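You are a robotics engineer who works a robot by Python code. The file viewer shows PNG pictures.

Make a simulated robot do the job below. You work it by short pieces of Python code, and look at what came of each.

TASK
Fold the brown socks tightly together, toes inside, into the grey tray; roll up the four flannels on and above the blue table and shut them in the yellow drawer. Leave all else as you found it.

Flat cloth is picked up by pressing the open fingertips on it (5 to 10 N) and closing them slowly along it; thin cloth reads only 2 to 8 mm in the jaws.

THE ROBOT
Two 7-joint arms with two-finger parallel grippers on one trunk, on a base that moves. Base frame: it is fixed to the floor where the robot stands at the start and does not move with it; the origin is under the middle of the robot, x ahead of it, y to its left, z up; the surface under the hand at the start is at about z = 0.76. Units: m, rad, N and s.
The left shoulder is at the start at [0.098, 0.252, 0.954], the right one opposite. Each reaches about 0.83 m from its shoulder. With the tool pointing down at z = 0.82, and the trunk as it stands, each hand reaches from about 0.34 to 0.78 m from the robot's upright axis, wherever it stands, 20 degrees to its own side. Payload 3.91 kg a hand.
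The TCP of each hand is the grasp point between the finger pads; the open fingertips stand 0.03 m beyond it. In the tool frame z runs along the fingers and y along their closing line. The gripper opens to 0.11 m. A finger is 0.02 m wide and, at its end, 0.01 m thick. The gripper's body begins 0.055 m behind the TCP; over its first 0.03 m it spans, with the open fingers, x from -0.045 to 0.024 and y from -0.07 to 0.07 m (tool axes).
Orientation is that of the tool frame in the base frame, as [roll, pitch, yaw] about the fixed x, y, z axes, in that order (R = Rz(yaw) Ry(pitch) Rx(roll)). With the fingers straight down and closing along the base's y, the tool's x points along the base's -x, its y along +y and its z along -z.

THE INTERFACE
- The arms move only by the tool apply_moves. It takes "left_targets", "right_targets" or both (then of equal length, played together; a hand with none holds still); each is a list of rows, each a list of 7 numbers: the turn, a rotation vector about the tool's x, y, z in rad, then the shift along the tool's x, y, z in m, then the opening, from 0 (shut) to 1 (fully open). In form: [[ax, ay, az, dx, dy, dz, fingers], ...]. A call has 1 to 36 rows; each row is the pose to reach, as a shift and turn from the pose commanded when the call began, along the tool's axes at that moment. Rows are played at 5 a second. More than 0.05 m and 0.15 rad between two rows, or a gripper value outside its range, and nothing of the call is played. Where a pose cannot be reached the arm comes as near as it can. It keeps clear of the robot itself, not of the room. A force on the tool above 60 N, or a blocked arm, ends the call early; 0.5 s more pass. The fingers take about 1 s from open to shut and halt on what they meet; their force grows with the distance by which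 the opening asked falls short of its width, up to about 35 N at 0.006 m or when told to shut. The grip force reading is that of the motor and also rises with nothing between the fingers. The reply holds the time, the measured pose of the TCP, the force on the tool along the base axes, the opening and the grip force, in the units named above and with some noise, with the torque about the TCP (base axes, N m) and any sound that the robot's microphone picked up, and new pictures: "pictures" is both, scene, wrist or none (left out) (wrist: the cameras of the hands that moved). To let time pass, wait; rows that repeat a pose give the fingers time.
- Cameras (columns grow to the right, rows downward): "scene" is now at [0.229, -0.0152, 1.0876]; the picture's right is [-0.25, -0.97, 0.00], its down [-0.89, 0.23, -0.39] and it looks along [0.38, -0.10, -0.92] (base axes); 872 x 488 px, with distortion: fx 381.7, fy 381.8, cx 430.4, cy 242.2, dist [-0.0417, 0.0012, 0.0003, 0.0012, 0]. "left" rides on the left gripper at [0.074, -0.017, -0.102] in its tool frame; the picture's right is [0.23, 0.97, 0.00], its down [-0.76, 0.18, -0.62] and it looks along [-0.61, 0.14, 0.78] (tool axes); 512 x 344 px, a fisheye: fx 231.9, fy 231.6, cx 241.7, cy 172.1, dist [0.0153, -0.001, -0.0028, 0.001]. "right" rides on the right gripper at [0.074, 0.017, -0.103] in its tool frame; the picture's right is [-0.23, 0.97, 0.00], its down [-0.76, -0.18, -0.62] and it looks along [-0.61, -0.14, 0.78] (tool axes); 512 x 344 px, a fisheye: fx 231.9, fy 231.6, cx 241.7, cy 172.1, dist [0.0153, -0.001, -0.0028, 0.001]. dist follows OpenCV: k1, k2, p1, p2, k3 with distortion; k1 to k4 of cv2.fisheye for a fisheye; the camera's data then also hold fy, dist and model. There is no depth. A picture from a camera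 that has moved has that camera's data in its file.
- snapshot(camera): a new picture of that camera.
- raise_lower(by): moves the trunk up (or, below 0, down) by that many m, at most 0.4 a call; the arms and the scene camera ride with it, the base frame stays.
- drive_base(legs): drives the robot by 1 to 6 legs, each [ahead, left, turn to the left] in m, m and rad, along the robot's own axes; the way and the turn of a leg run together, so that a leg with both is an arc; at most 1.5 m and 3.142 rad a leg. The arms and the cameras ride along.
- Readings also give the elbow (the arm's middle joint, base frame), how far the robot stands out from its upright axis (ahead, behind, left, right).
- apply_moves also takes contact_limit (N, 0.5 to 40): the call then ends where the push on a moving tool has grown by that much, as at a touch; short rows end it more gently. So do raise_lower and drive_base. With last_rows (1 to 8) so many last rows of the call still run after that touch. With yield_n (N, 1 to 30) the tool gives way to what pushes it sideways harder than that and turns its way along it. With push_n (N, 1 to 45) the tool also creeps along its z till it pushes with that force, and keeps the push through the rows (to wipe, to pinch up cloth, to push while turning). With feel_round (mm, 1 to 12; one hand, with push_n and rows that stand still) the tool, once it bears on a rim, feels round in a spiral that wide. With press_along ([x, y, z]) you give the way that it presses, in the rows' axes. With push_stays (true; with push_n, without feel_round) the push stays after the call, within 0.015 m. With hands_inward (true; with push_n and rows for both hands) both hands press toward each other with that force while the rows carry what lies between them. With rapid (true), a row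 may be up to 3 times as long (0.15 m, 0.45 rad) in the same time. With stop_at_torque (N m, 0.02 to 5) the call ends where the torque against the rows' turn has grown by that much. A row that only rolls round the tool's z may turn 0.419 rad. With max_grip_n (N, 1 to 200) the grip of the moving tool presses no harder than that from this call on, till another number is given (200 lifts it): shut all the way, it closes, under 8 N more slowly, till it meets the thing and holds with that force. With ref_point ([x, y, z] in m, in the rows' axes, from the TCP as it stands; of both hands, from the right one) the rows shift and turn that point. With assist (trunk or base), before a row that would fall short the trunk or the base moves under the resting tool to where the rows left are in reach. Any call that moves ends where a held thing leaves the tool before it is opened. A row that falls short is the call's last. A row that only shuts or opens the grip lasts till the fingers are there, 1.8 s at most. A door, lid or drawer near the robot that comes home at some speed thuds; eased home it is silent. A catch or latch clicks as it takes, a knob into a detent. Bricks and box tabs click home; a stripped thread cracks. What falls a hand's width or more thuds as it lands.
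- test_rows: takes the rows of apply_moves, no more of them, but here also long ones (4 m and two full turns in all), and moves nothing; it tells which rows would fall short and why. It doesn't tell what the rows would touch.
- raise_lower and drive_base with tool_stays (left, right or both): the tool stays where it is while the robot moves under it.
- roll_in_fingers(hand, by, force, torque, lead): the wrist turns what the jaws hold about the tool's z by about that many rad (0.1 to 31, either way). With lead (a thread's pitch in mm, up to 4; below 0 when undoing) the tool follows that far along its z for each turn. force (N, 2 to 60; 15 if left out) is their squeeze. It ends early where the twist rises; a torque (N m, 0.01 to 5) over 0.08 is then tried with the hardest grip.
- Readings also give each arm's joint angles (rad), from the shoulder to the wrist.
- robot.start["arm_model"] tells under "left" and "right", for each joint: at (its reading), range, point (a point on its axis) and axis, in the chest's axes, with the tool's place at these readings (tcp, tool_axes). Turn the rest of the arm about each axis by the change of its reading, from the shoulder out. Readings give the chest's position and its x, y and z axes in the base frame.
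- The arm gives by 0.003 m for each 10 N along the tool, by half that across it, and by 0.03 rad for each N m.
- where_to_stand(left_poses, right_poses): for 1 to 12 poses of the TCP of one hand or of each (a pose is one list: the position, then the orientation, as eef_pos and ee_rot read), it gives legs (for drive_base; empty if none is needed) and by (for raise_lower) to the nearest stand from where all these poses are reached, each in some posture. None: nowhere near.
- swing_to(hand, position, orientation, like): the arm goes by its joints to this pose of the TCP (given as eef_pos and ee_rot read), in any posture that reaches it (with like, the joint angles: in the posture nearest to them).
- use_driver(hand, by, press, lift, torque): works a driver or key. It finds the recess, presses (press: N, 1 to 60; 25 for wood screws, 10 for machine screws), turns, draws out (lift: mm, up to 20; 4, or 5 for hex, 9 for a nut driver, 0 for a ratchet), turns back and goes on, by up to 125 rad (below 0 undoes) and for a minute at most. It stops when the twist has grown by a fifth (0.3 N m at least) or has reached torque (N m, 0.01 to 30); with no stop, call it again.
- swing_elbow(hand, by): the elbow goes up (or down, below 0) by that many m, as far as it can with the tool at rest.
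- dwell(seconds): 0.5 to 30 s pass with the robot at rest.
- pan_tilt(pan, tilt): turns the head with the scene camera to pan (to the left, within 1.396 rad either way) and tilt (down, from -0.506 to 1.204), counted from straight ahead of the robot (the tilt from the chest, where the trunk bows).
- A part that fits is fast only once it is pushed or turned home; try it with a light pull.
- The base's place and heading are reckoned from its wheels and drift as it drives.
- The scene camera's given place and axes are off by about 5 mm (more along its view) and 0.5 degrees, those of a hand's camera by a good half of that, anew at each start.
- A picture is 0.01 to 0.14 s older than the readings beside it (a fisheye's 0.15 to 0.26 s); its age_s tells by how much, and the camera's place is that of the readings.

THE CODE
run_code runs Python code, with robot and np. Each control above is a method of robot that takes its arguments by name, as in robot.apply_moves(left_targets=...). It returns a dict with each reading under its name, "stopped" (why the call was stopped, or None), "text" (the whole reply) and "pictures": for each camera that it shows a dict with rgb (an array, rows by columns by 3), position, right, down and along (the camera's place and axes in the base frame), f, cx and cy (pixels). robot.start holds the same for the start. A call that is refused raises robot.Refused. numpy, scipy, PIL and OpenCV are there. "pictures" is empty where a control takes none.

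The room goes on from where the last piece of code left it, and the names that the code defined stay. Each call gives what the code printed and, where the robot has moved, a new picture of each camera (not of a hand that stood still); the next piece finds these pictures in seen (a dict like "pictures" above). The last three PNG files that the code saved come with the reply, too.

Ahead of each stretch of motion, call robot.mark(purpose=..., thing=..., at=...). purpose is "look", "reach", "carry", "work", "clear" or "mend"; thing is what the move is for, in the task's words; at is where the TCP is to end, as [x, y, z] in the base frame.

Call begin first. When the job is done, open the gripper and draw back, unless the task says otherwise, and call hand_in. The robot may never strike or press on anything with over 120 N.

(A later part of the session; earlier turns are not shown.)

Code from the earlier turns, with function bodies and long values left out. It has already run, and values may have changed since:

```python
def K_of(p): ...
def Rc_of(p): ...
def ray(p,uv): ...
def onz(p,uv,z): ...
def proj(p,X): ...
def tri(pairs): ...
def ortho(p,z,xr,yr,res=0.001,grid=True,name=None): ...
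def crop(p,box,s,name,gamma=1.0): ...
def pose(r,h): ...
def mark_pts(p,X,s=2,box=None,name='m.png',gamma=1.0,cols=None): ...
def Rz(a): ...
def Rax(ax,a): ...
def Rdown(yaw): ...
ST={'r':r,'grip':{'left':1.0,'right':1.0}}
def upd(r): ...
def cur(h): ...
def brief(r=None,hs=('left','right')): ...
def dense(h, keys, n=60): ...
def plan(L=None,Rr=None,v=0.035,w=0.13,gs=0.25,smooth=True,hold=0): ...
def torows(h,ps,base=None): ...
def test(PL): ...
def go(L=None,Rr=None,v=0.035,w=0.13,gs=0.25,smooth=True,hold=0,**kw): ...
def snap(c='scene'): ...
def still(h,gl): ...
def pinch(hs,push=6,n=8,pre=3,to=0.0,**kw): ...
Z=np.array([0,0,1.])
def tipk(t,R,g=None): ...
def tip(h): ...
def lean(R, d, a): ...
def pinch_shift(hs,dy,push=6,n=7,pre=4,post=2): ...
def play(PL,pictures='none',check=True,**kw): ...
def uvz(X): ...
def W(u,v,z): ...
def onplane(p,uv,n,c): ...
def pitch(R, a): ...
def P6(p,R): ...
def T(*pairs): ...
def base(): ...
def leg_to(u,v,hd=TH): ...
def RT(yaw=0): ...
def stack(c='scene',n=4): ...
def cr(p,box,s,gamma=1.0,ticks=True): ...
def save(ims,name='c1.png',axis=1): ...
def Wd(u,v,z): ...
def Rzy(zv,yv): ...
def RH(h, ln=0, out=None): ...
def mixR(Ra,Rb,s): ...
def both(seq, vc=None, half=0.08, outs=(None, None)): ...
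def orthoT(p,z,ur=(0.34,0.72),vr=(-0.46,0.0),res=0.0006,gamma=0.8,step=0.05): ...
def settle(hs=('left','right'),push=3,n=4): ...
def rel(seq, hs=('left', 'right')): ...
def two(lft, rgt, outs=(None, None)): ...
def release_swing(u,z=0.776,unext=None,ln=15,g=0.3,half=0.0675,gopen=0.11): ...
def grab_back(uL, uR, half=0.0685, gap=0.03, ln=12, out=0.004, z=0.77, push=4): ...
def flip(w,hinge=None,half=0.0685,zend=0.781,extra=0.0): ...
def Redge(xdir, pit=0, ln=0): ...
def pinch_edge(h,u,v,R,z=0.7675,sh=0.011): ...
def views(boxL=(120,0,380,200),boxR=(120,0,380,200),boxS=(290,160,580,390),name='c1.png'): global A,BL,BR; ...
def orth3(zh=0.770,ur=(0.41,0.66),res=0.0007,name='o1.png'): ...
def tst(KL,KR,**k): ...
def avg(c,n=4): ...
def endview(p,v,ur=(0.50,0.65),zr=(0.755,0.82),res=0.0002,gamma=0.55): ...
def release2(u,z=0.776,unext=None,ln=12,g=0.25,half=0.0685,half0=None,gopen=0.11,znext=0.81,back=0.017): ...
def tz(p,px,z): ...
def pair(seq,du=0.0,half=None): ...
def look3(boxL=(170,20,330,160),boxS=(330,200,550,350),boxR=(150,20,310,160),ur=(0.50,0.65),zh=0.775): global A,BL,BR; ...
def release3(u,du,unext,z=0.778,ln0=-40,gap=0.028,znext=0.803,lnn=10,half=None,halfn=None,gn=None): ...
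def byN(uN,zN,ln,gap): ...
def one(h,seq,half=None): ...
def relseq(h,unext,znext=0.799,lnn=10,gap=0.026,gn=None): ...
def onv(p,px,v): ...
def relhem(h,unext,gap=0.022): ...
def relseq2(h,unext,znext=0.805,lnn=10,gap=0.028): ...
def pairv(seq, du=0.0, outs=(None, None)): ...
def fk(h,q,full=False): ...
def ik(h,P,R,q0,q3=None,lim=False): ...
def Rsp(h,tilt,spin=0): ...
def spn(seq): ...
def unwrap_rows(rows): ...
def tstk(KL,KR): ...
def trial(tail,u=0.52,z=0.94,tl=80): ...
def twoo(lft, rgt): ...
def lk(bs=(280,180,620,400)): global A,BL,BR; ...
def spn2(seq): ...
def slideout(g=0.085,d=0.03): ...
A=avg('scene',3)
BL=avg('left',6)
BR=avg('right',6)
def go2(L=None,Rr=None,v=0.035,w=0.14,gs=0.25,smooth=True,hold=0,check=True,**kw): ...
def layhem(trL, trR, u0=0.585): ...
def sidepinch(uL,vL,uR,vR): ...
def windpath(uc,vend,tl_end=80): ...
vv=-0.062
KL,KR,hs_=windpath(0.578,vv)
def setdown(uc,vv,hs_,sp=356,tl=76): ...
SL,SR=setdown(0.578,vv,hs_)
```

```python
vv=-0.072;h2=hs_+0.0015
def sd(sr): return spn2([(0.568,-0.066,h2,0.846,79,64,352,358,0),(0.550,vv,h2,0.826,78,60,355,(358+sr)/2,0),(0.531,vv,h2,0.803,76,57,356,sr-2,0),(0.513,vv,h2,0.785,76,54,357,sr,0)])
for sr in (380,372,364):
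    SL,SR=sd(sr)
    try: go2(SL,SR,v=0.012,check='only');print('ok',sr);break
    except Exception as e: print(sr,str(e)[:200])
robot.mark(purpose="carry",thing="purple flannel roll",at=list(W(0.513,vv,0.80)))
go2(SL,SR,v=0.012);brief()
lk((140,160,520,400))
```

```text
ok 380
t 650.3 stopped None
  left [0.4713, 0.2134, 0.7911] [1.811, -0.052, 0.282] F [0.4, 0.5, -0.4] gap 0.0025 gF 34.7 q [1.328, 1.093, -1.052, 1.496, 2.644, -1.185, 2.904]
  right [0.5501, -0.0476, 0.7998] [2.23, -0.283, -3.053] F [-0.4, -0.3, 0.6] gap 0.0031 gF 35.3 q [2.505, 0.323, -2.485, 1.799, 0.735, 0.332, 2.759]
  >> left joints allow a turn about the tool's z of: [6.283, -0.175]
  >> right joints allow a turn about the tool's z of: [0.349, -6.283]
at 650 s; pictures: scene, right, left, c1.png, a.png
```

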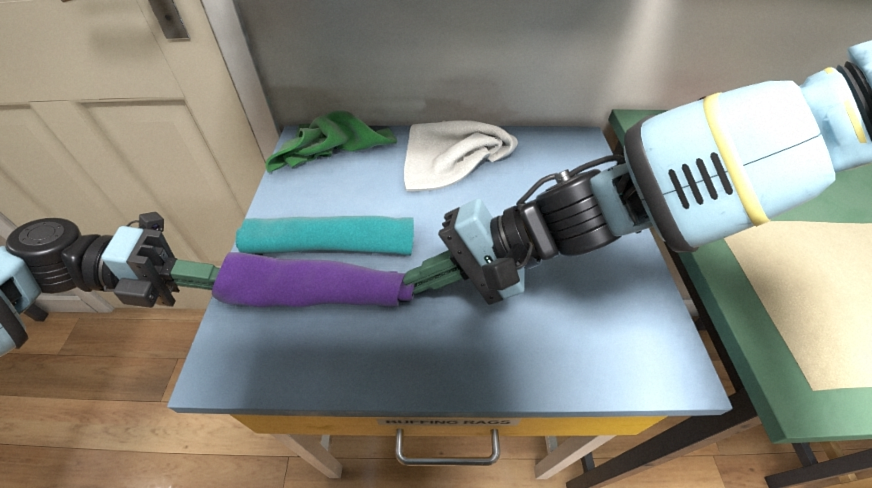

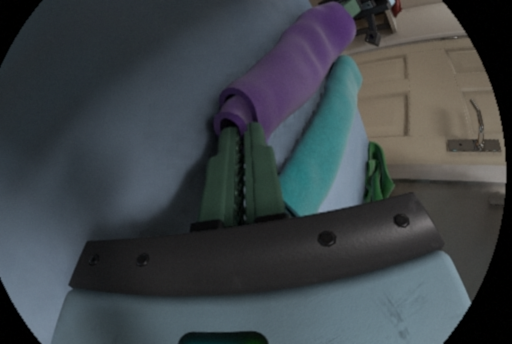

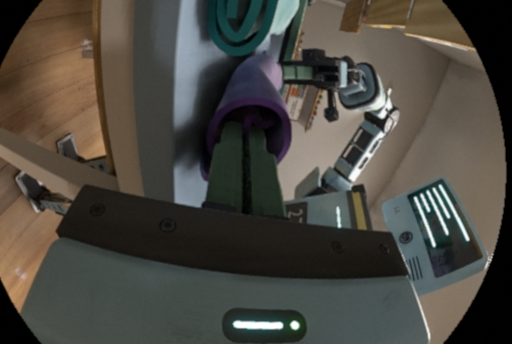

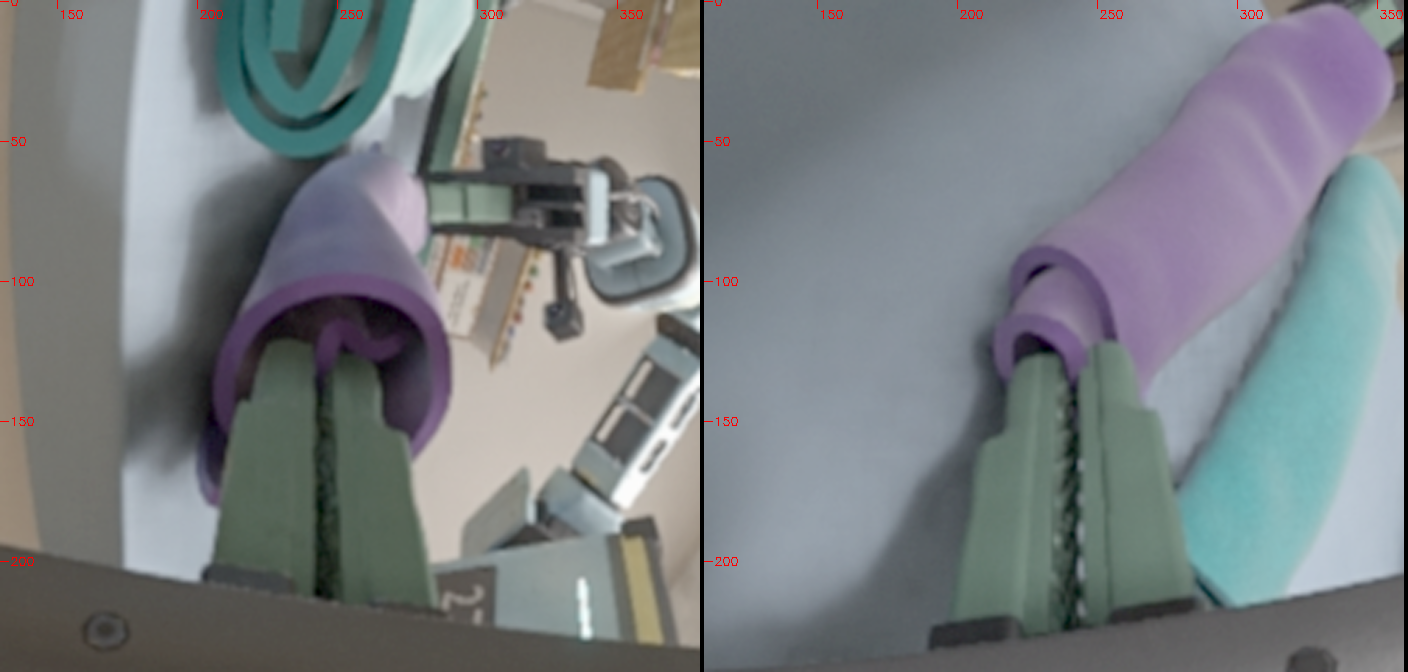

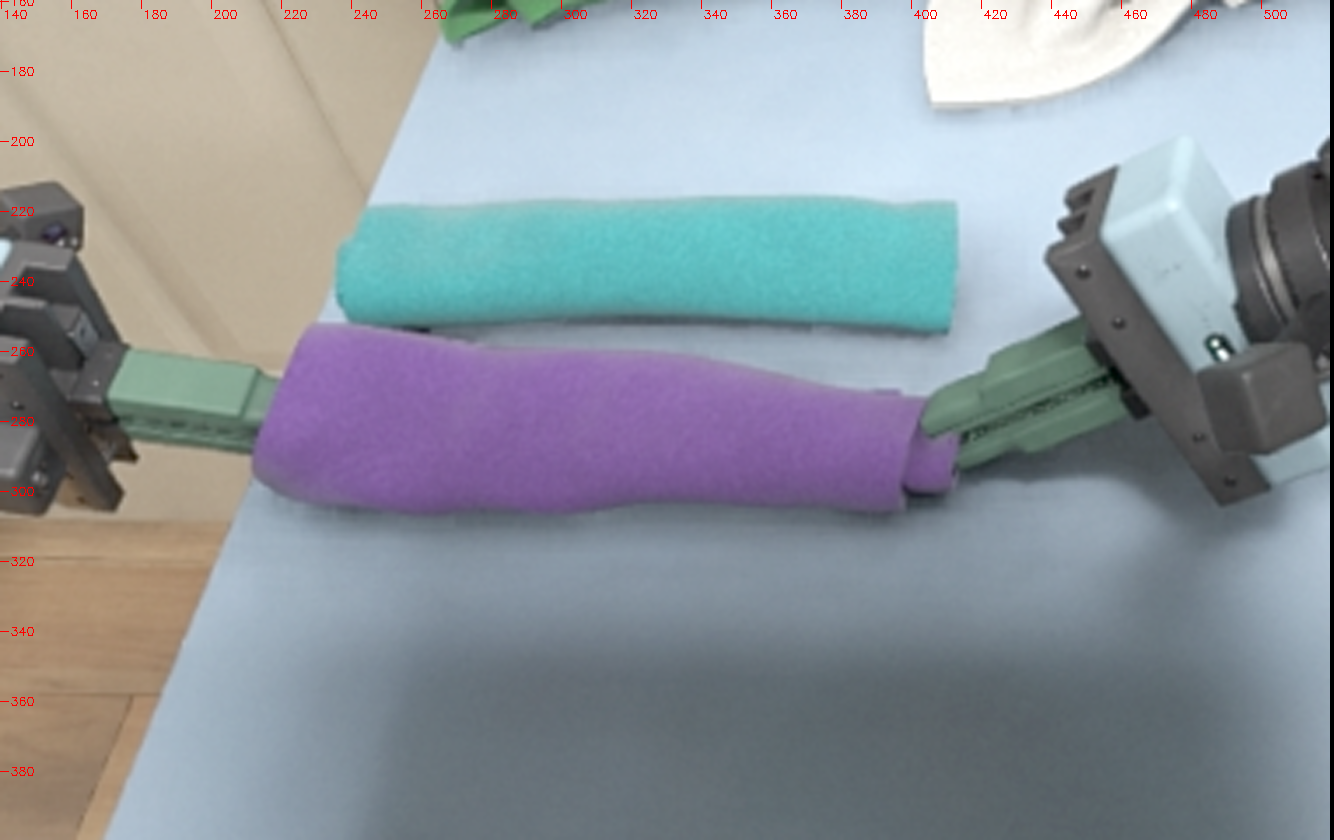

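```python
def outK(h,g=0.135,d=0.035):
    t=tip(h);R=cur(h)[1];z=R[:,2]
    return [tipk(t-z*0.001,R,g),tipk(t-z*0.014-Z*0.002,R,g),tipk(t-z*d-Z*0.002,R,g)]
K=outK('left',d=0.052)
robot.mark(purpose="clear",thing="purple flannel roll",at=list(K[-1][0]))
go(K,None,v=0.010,gs=0.045,smooth=False)
K=outK('right',g=0.12,d=0.032)
robot.mark(purpose="clear",thing="purple flannel roll",at=list(K[-1][0]))
go(None,K,v=0.010,gs=0.045,smooth=False);brief()
lk((140,160,520,400))
```

```text
t 659.7 stopped None
  left [0.4557, 0.2619, 0.8011] [1.811, -0.052, 0.282] F [0.2, 0.8, -0.3] gap 0.0151 gF 0.1 q [1.33, 1.134, -1.018, 1.395, 2.672, -1.325, 2.873]
  right [0.5582, -0.0725, 0.8172] [2.23, -0.281, -3.051] F [-0.6, -0.3, 0.4] gap 0.0118 gF 0.1 q [2.578, 0.37, -2.538, 1.841, 0.716, 0.38, 2.775]
  >> right joints allow a turn about the tool's z of: [0.175, -6.283]
at 660 s; pictures: scene, right, left, c1.png, a.png
```

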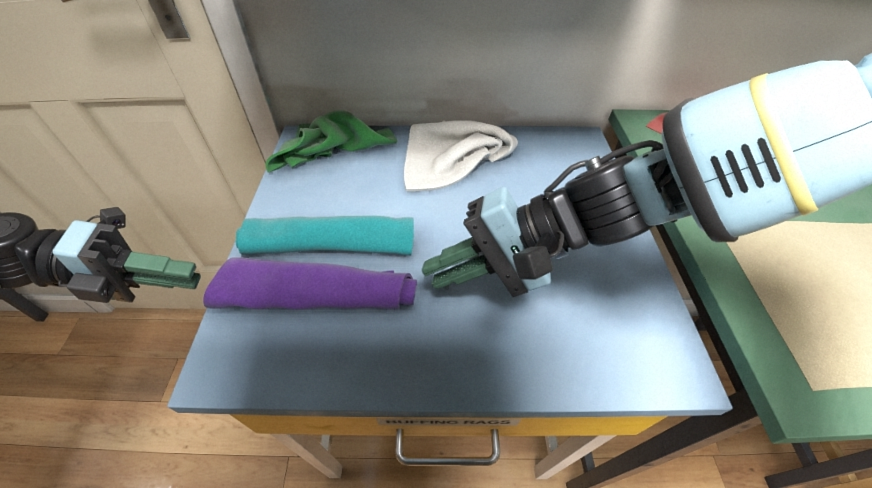

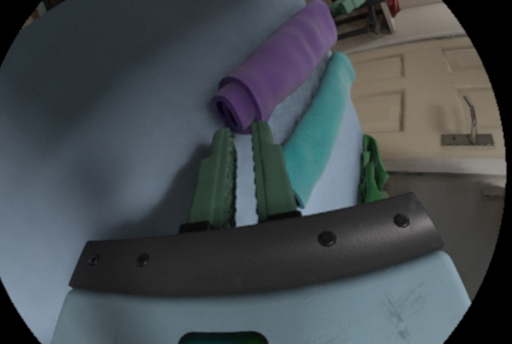

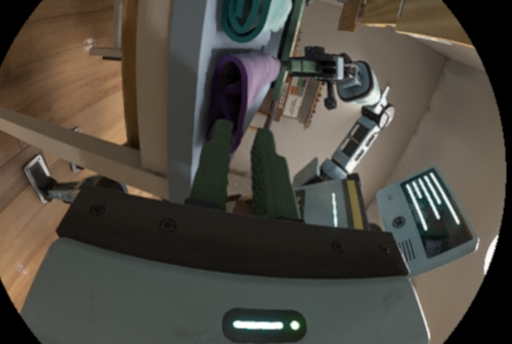

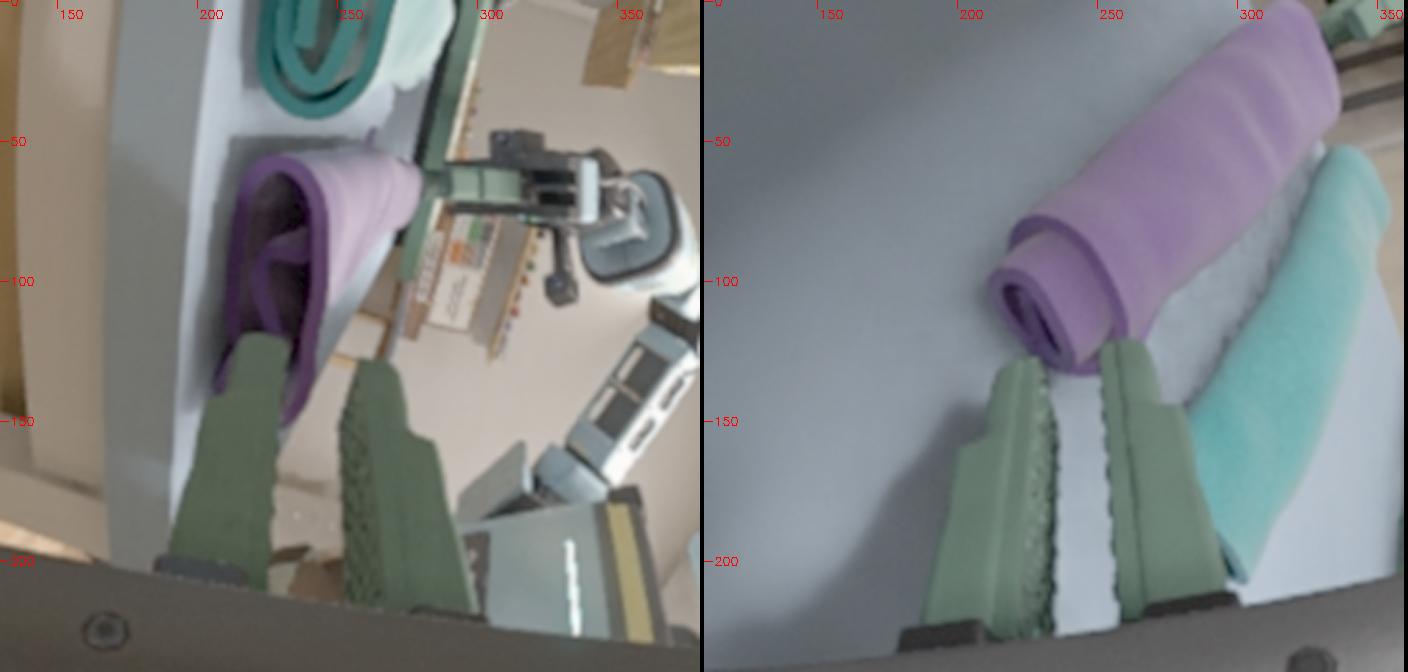

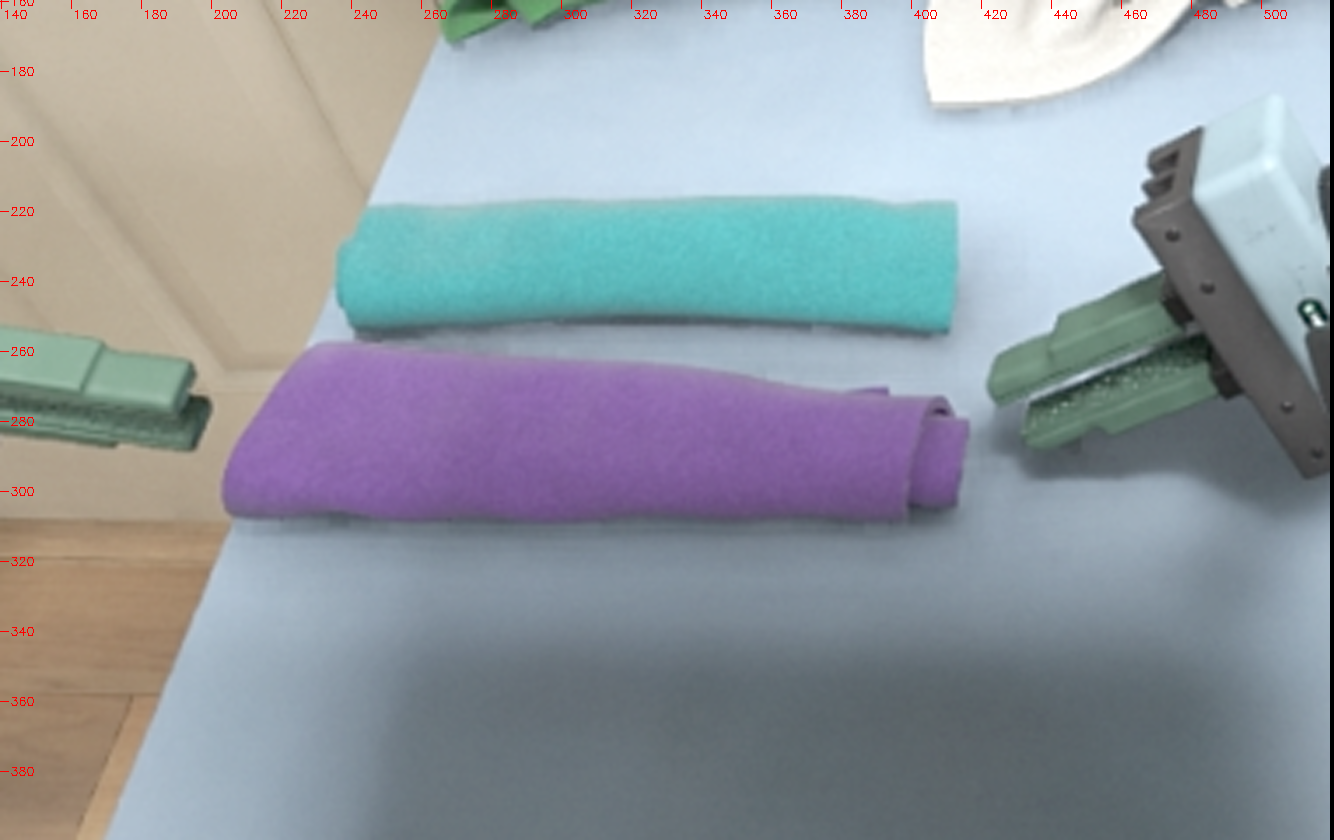

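```python
BL=avg('left',8);BR=avg('right',6)
save([cr(BL,(195,40,275,160),8,0.45),cr(BR,(195,60,285,150),9,0.45)],'c1.png')
print([np.round(tz(A,p,z)[:2],3).tolist() for p,z in [((204,303),0.775),((231,258),0.785),((300,307),0.775),((300,263),0.785),((398,307),0.775),((395,272),0.78),((415,290),0.78)]])
```

```text
[[0.493, 0.086], [0.56, 0.068], [0.489, -0.043], [0.552, -0.031], [0.49, -0.169], [0.541, -0.162], [0.512, -0.19]]
at 660 s; pictures: c1.png
```

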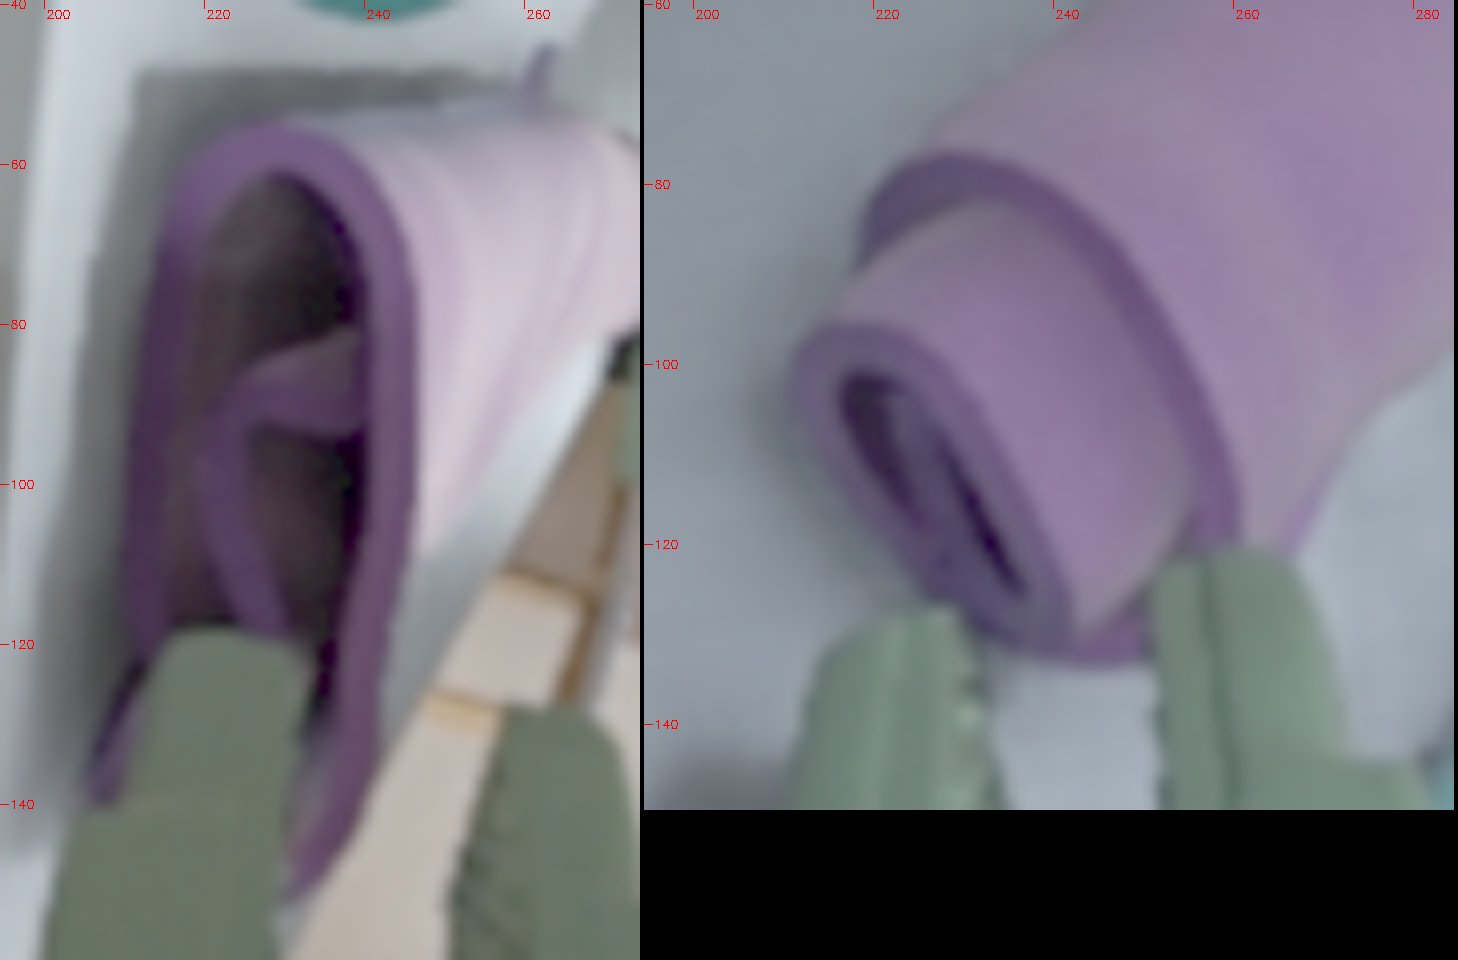

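```python
A=avg('scene',10)
save([cr(A,(395,110,530,200),8,1.3)],'a.png')
save([cr(A,(255,100,405,185),8,0.7)],'c1.png')
save([orthoT(A,0.775,ur=(0.68,0.94),vr=(-0.42,0.12),res=0.0004,gamma=1.0,step=0.02)],'o1.png')
```

```text
at 660 s; pictures: a.png, c1.png, o1.png
```

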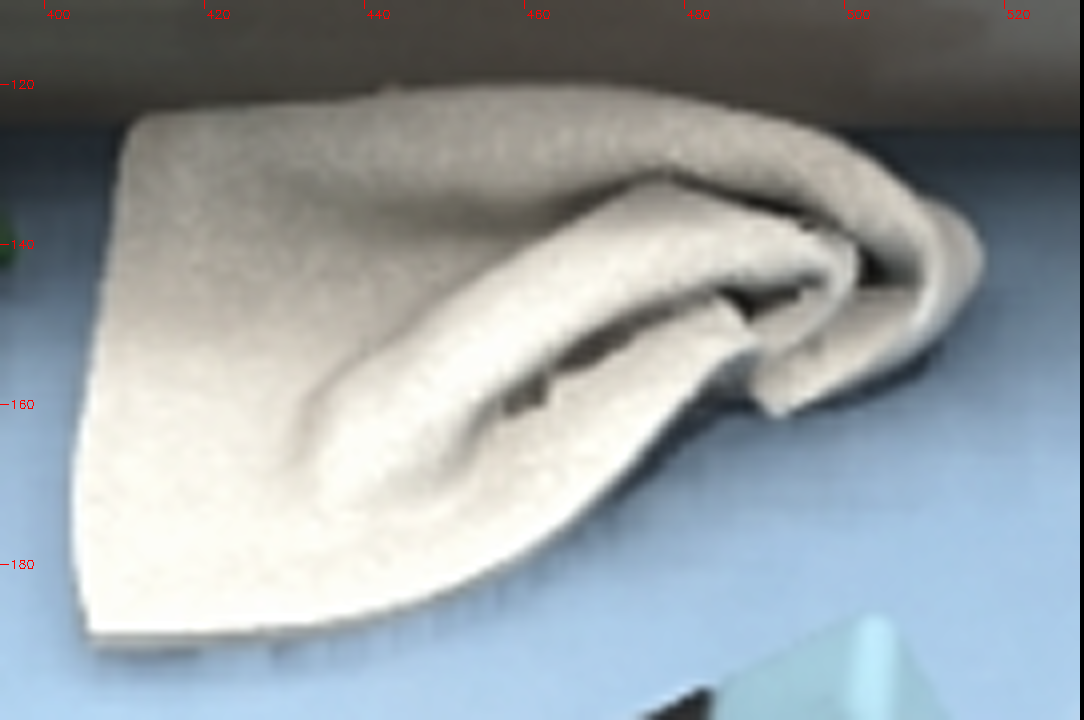

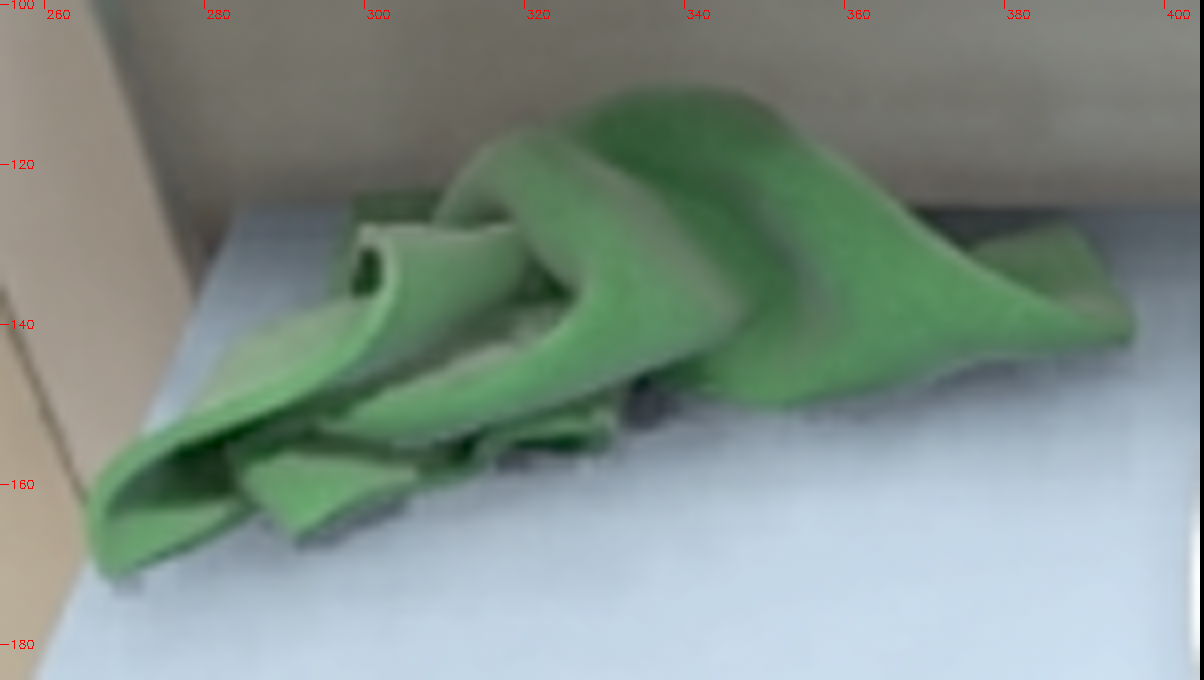

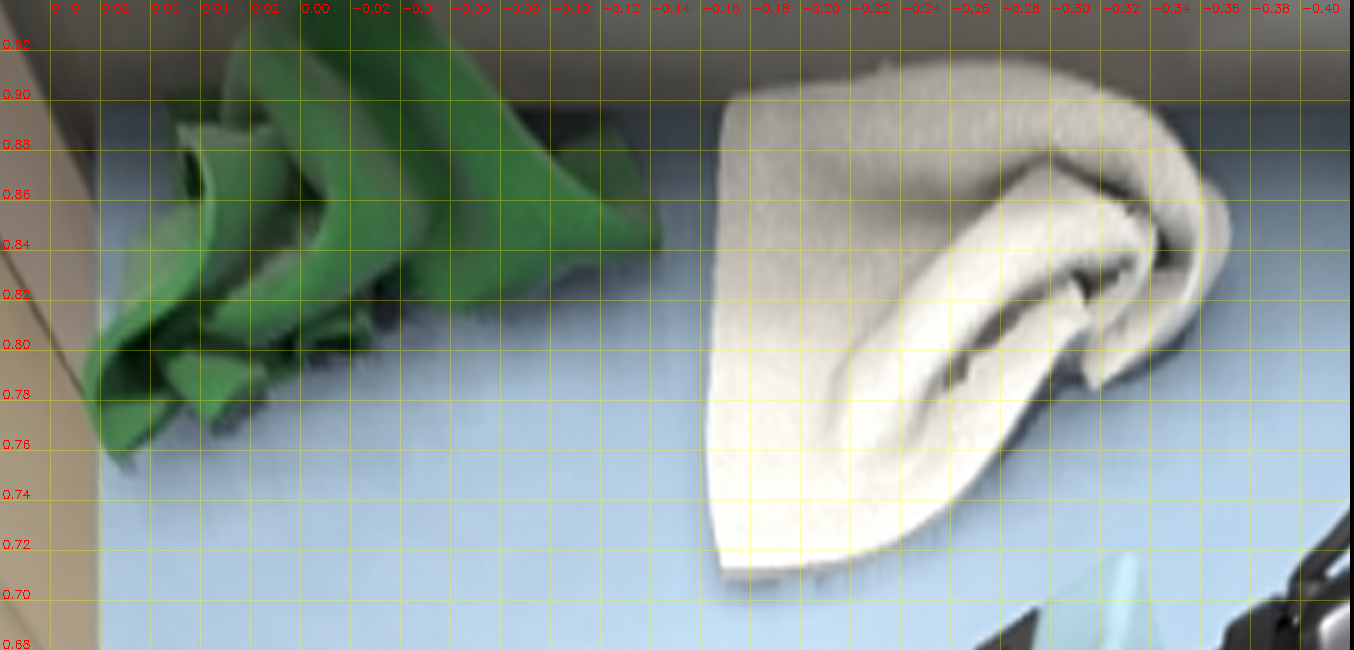

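```python
CUR='white flannel'
KL=[tipk(W(0.515,0.085,0.85),Rsp('left',62,295),0.2),tipk(W(0.54,0.0,0.865),Rsp('left',44,228),0.25),tipk(W(0.585,-0.11,0.835),Rsp('left',22,160),0.275),tipk(W(0.65,-0.19,0.808),RH('left',-12),0.275),tipk(W(0.712,-0.209,0.796),RH('left',-4),0.275)]
KR=[tipk(W(0.51,-0.26,0.86),Rsp('right',50,312),0.2),tipk(W(0.50,-0.33,0.88),Rsp('right',40,242),0.25),tipk(W(0.49,-0.41,0.88),Rsp('right',28,172),0.275),tipk(W(0.48,-0.47,0.875),Rsp('right',22,115),0.275),tipk(W(0.48,-0.49,0.87),RH('right',0,22),0.275)]
print(go2(KL,KR,w=0.143,check='only'))
robot.mark(purpose="reach",thing="corner of the white flannel",at=list(W(0.72,-0.209,0.793)))
go2(KL,KR,w=0.143);brief();print(ST['r']['left_elbow'] if 'left_elbow' in ST['r'] else [k for k in ST['r'] if 'elbow' in k])
A=avg('scene',2);BL=avg('left',4)
save([cr(BL,(130,0,480,260),3.2,1.0)],'c1.png')
save([orthoT(BL,0.766,ur=(0.66,0.92),vr=(-0.38,-0.12),res=0.0004,gamma=1.0,step=0.02)],'o1.png')
```

```text
39
t 668.9 stopped None
  left [0.739, 0.0105, 0.822] [3.07, 0.107, 1.864] F [0.1, 0.3, 0.0] gap 0.03 gF 0.1 q [2.054, -0.208, -1.316, 0.34, 1.335, -1.456, -1.044]
  right [0.6052, -0.3377, 0.8938] [-3.138, -0.388, 1.86] F [-0.1, 0.0, 0.1] gap 0.0297 gF 0.0 q [2.463, 1.218, -1.855, 2.005, -1.185, 1.267, -0.838]
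  >> left joints allow a turn about the tool's z of: [1.92, -0.698]
  >> right joints allow a turn about the tool's z of: [3.84, -2.094]
[0.4149, 0.069, 1.0191]
at 669 s; pictures: scene, right, left, c1.png, o1.png
```

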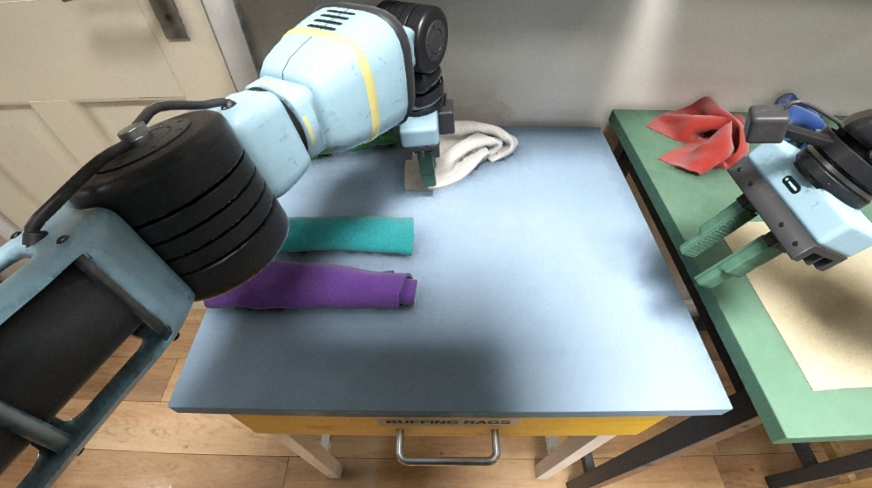

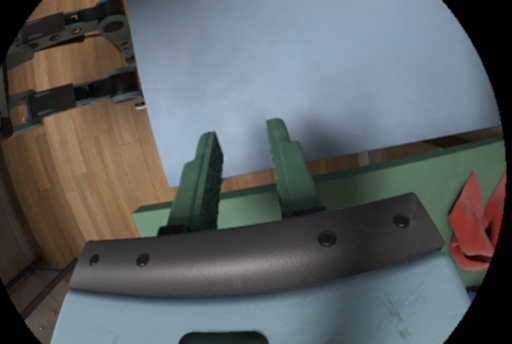

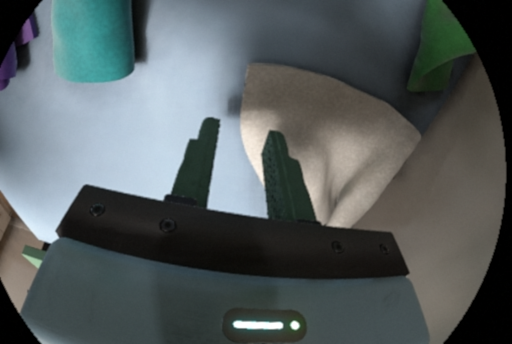

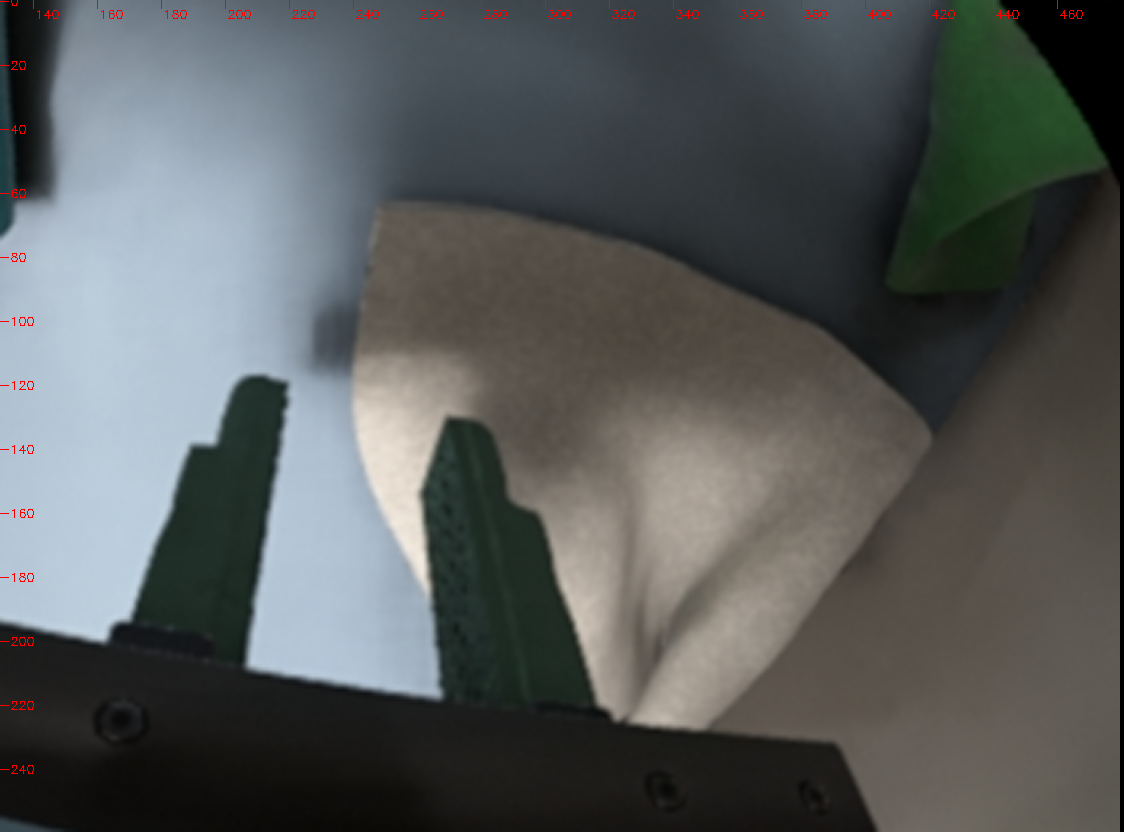

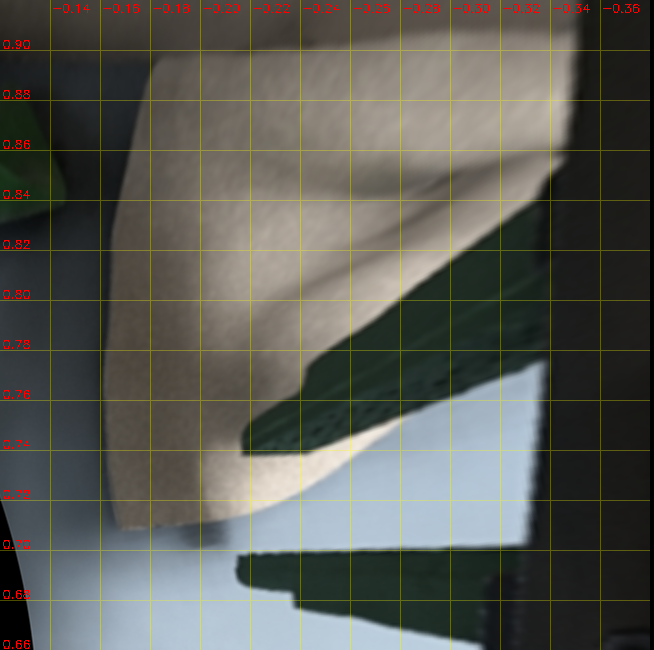

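```python
Rw=RH('left',-7,14)
print(tst([tipk(W(0.7205,-0.207,0.7675),Rw,0.275),tipk(W(0.733,-0.207,0.764),Rw,0.0)],None))
robot.mark(purpose="reach",thing="corner of the white flannel",at=list(W(0.7205,-0.207,0.793)))
go([tipk(W(0.719,-0.207,0.783),Rw,0.275),tipk(W(0.7205,-0.207,0.768),Rw,0.275)],None,v=0.014)
r=pinch_shift(['left'],0.010,push=4);brief();print(uvz(tip('left')))
BL=avg('left',3);save([cr(BL,(130,0,480,260),3.2,1.0)],'c1.png')
```

```text
(4, 'left hand would fall short: row 4 (row 4: the arm is stretched; short by 0.003 m and 0.0 rad; the last pose is in reach with the trunk moved by -0.05 m; with assist the robot looks for a place from which the rows are in reach)')
t 672.8 stopped None
  left [0.7547, 0.0204, 0.7929] [3.012, 0.242, 1.834] F [-0.1, 0.3, 3.8] gap 0.0045 gF 21.5 q [1.993, -0.18, -1.244, 0.298, 1.358, -1.307, -1.159]
  right [0.6049, -0.3377, 0.894] [-3.138, -0.388, 1.86] F [0.1, -0.1, 0.0] gap 0.0297 gF 0.0 q [2.463, 1.216, -1.855, 2.005, -1.185, 1.267, -0.838]
  >> left joints allow a turn about the tool's z of: [1.745, -4.189]
[ 0.7308 -0.2074  0.7679]
at 673 s; pictures: scene, left, c1.png
```

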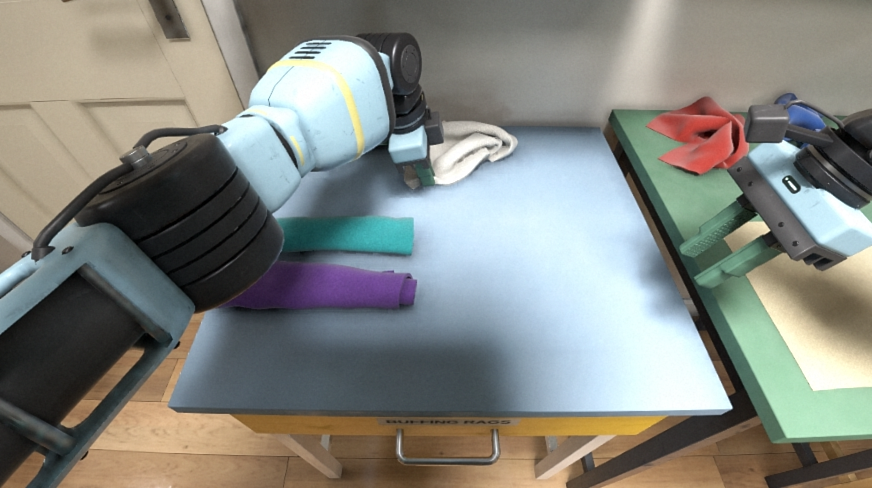

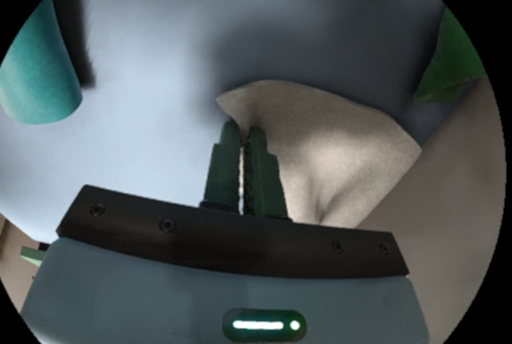

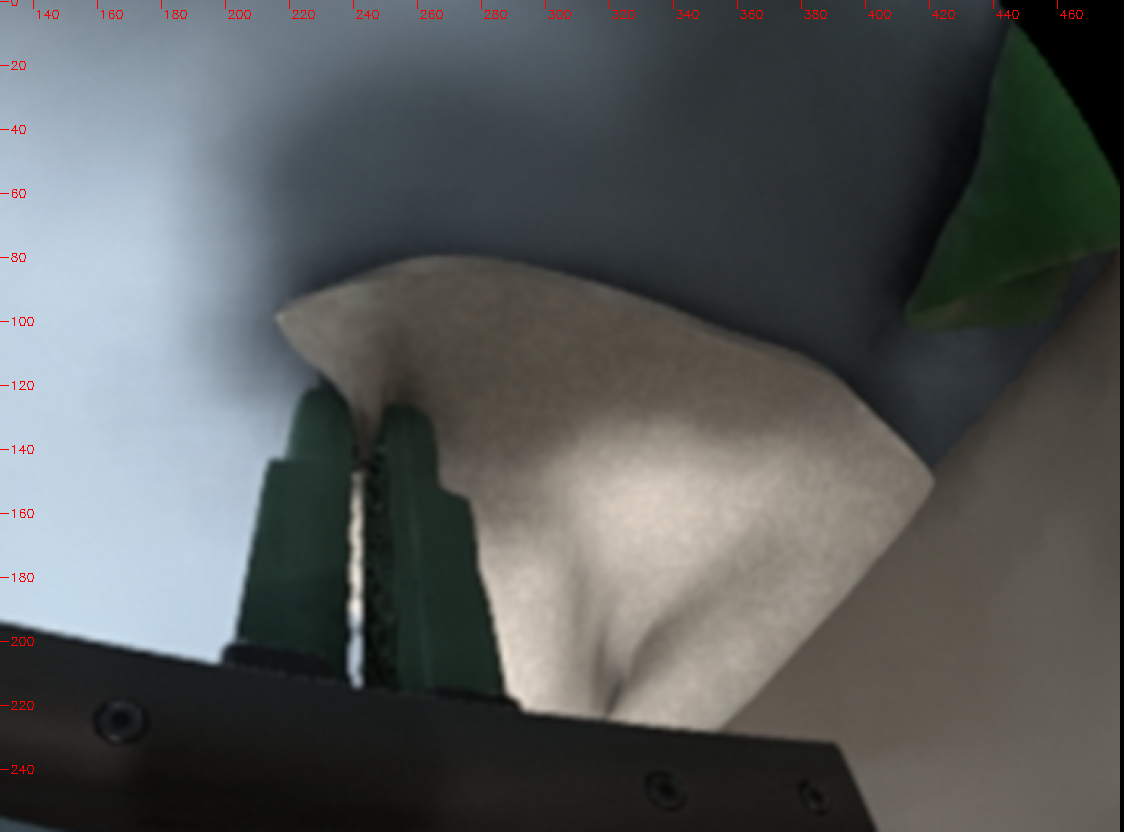

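```python
KL=[tipk(W(0.70,-0.24,0.797),RH('left',-15,14),0),tipk(W(0.63,-0.30,0.845),RH('left',-25,14),0),tipk(W(0.54,-0.315,0.94),RH('left',-20,14),0),tipk(W(0.48,-0.28,1.04),RH('left',-10,14),0),tipk(W(0.47,-0.255,1.075),RH('left',-5,14),0)]
robot.mark(purpose="carry",thing="white flannel",at=list(KL[-1][0]))
go2(KL,None,v=0.028);brief()
A=avg('scene',3);BR=avg('right',3)
save([cr(A,(380,20,700,360),3,1.0)],'a.png')
```

```text
t 677.0 stopped None
  left [0.5228, -0.1014, 1.0999] [3.054, 0.239, 1.848] F [0.0, 0.0, -0.4] gap 0.0039 gF 34.8 q [2.424, 0.161, -1.155, 1.573, 1.794, -1.768, -0.072]
  right [0.6053, -0.338, 0.8937] [-3.138, -0.388, 1.86] F [0.0, -0.3, -0.2] gap 0.0297 gF 0.1 q [2.461, 1.216, -1.854, 2.005, -1.185, 1.267, -0.836]
  >> left joints allow a turn about the tool's z of: [2.967, -3.142]
at 677 s; pictures: scene, left, a.png
```

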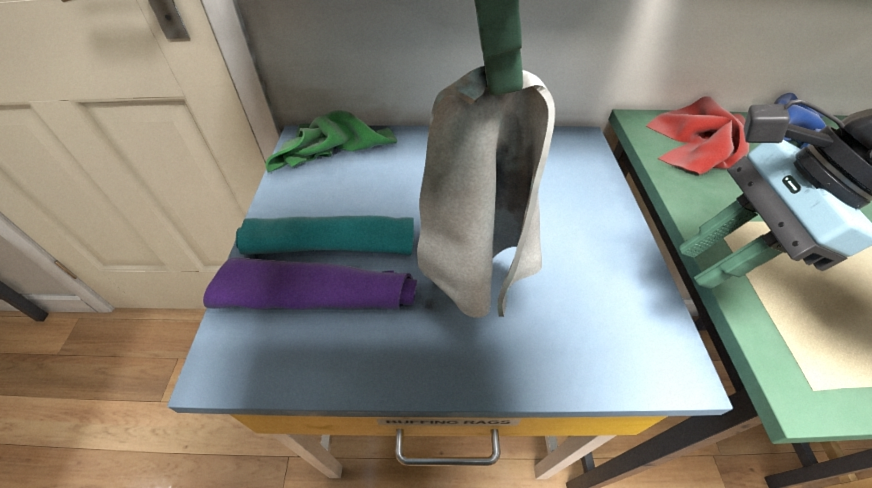

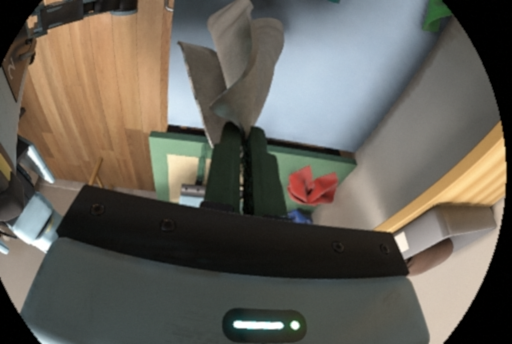

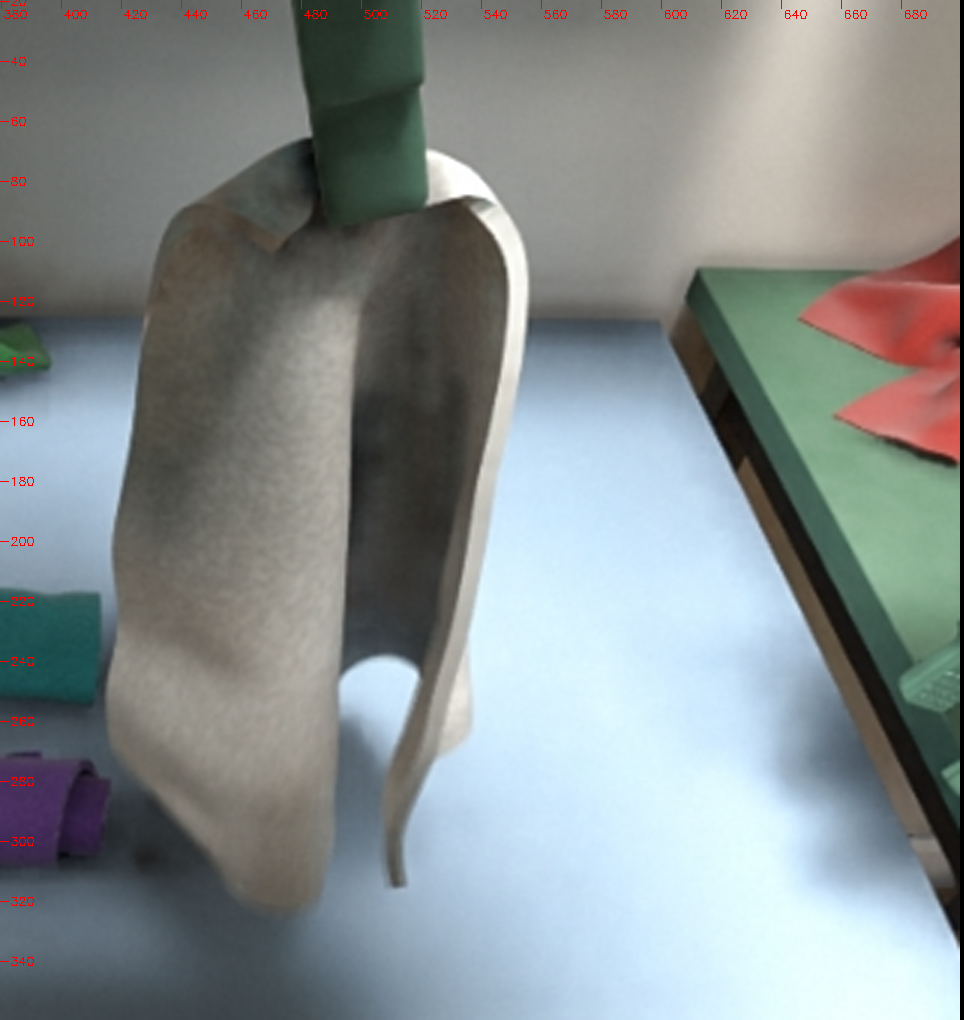

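```python
BL=avg('left',4)
save([cr(BL,(160,0,300,150),6,0.9),cr(A,(480,200,560,330),7,0.9)],'c1.png')
print(T((A,(511.5,315)),(BL,(179,41))))
```

```text
(array([ 0.4032, -0.2738,  0.906 ]), [array([-8.5,  3.2]), array([0.5, 6.1])])
at 680 s; pictures: c1.png
```

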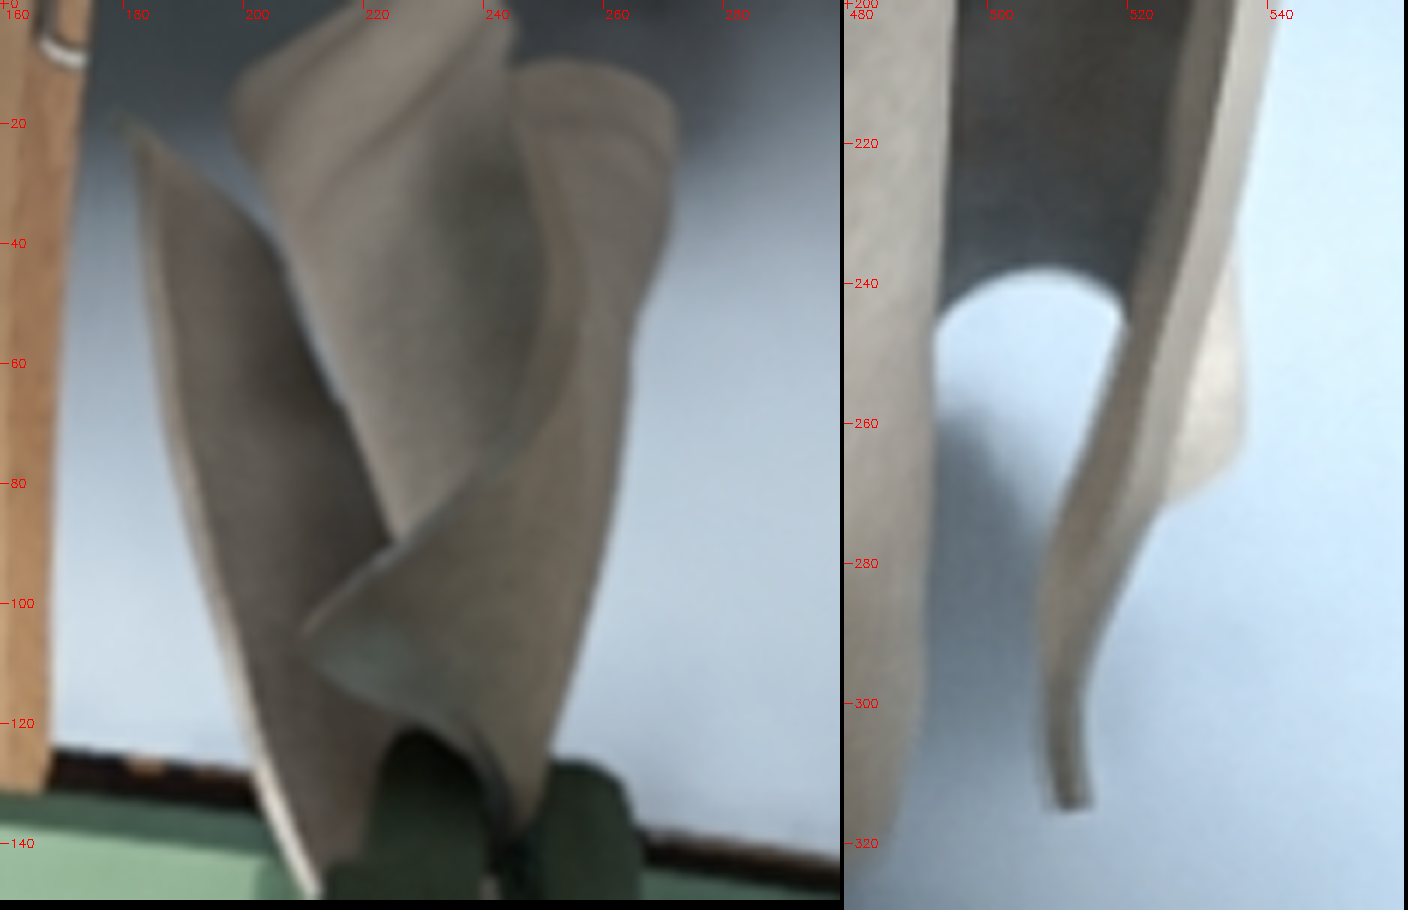

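```python
A=avg('scene',4);BL=avg('left',4)
save([cr(BL,(160,0,300,150),6,0.9),cr(A,(460,180,570,330),6,0.9)],'c1.png')
```

```text
at 683 s; pictures: c1.png
```

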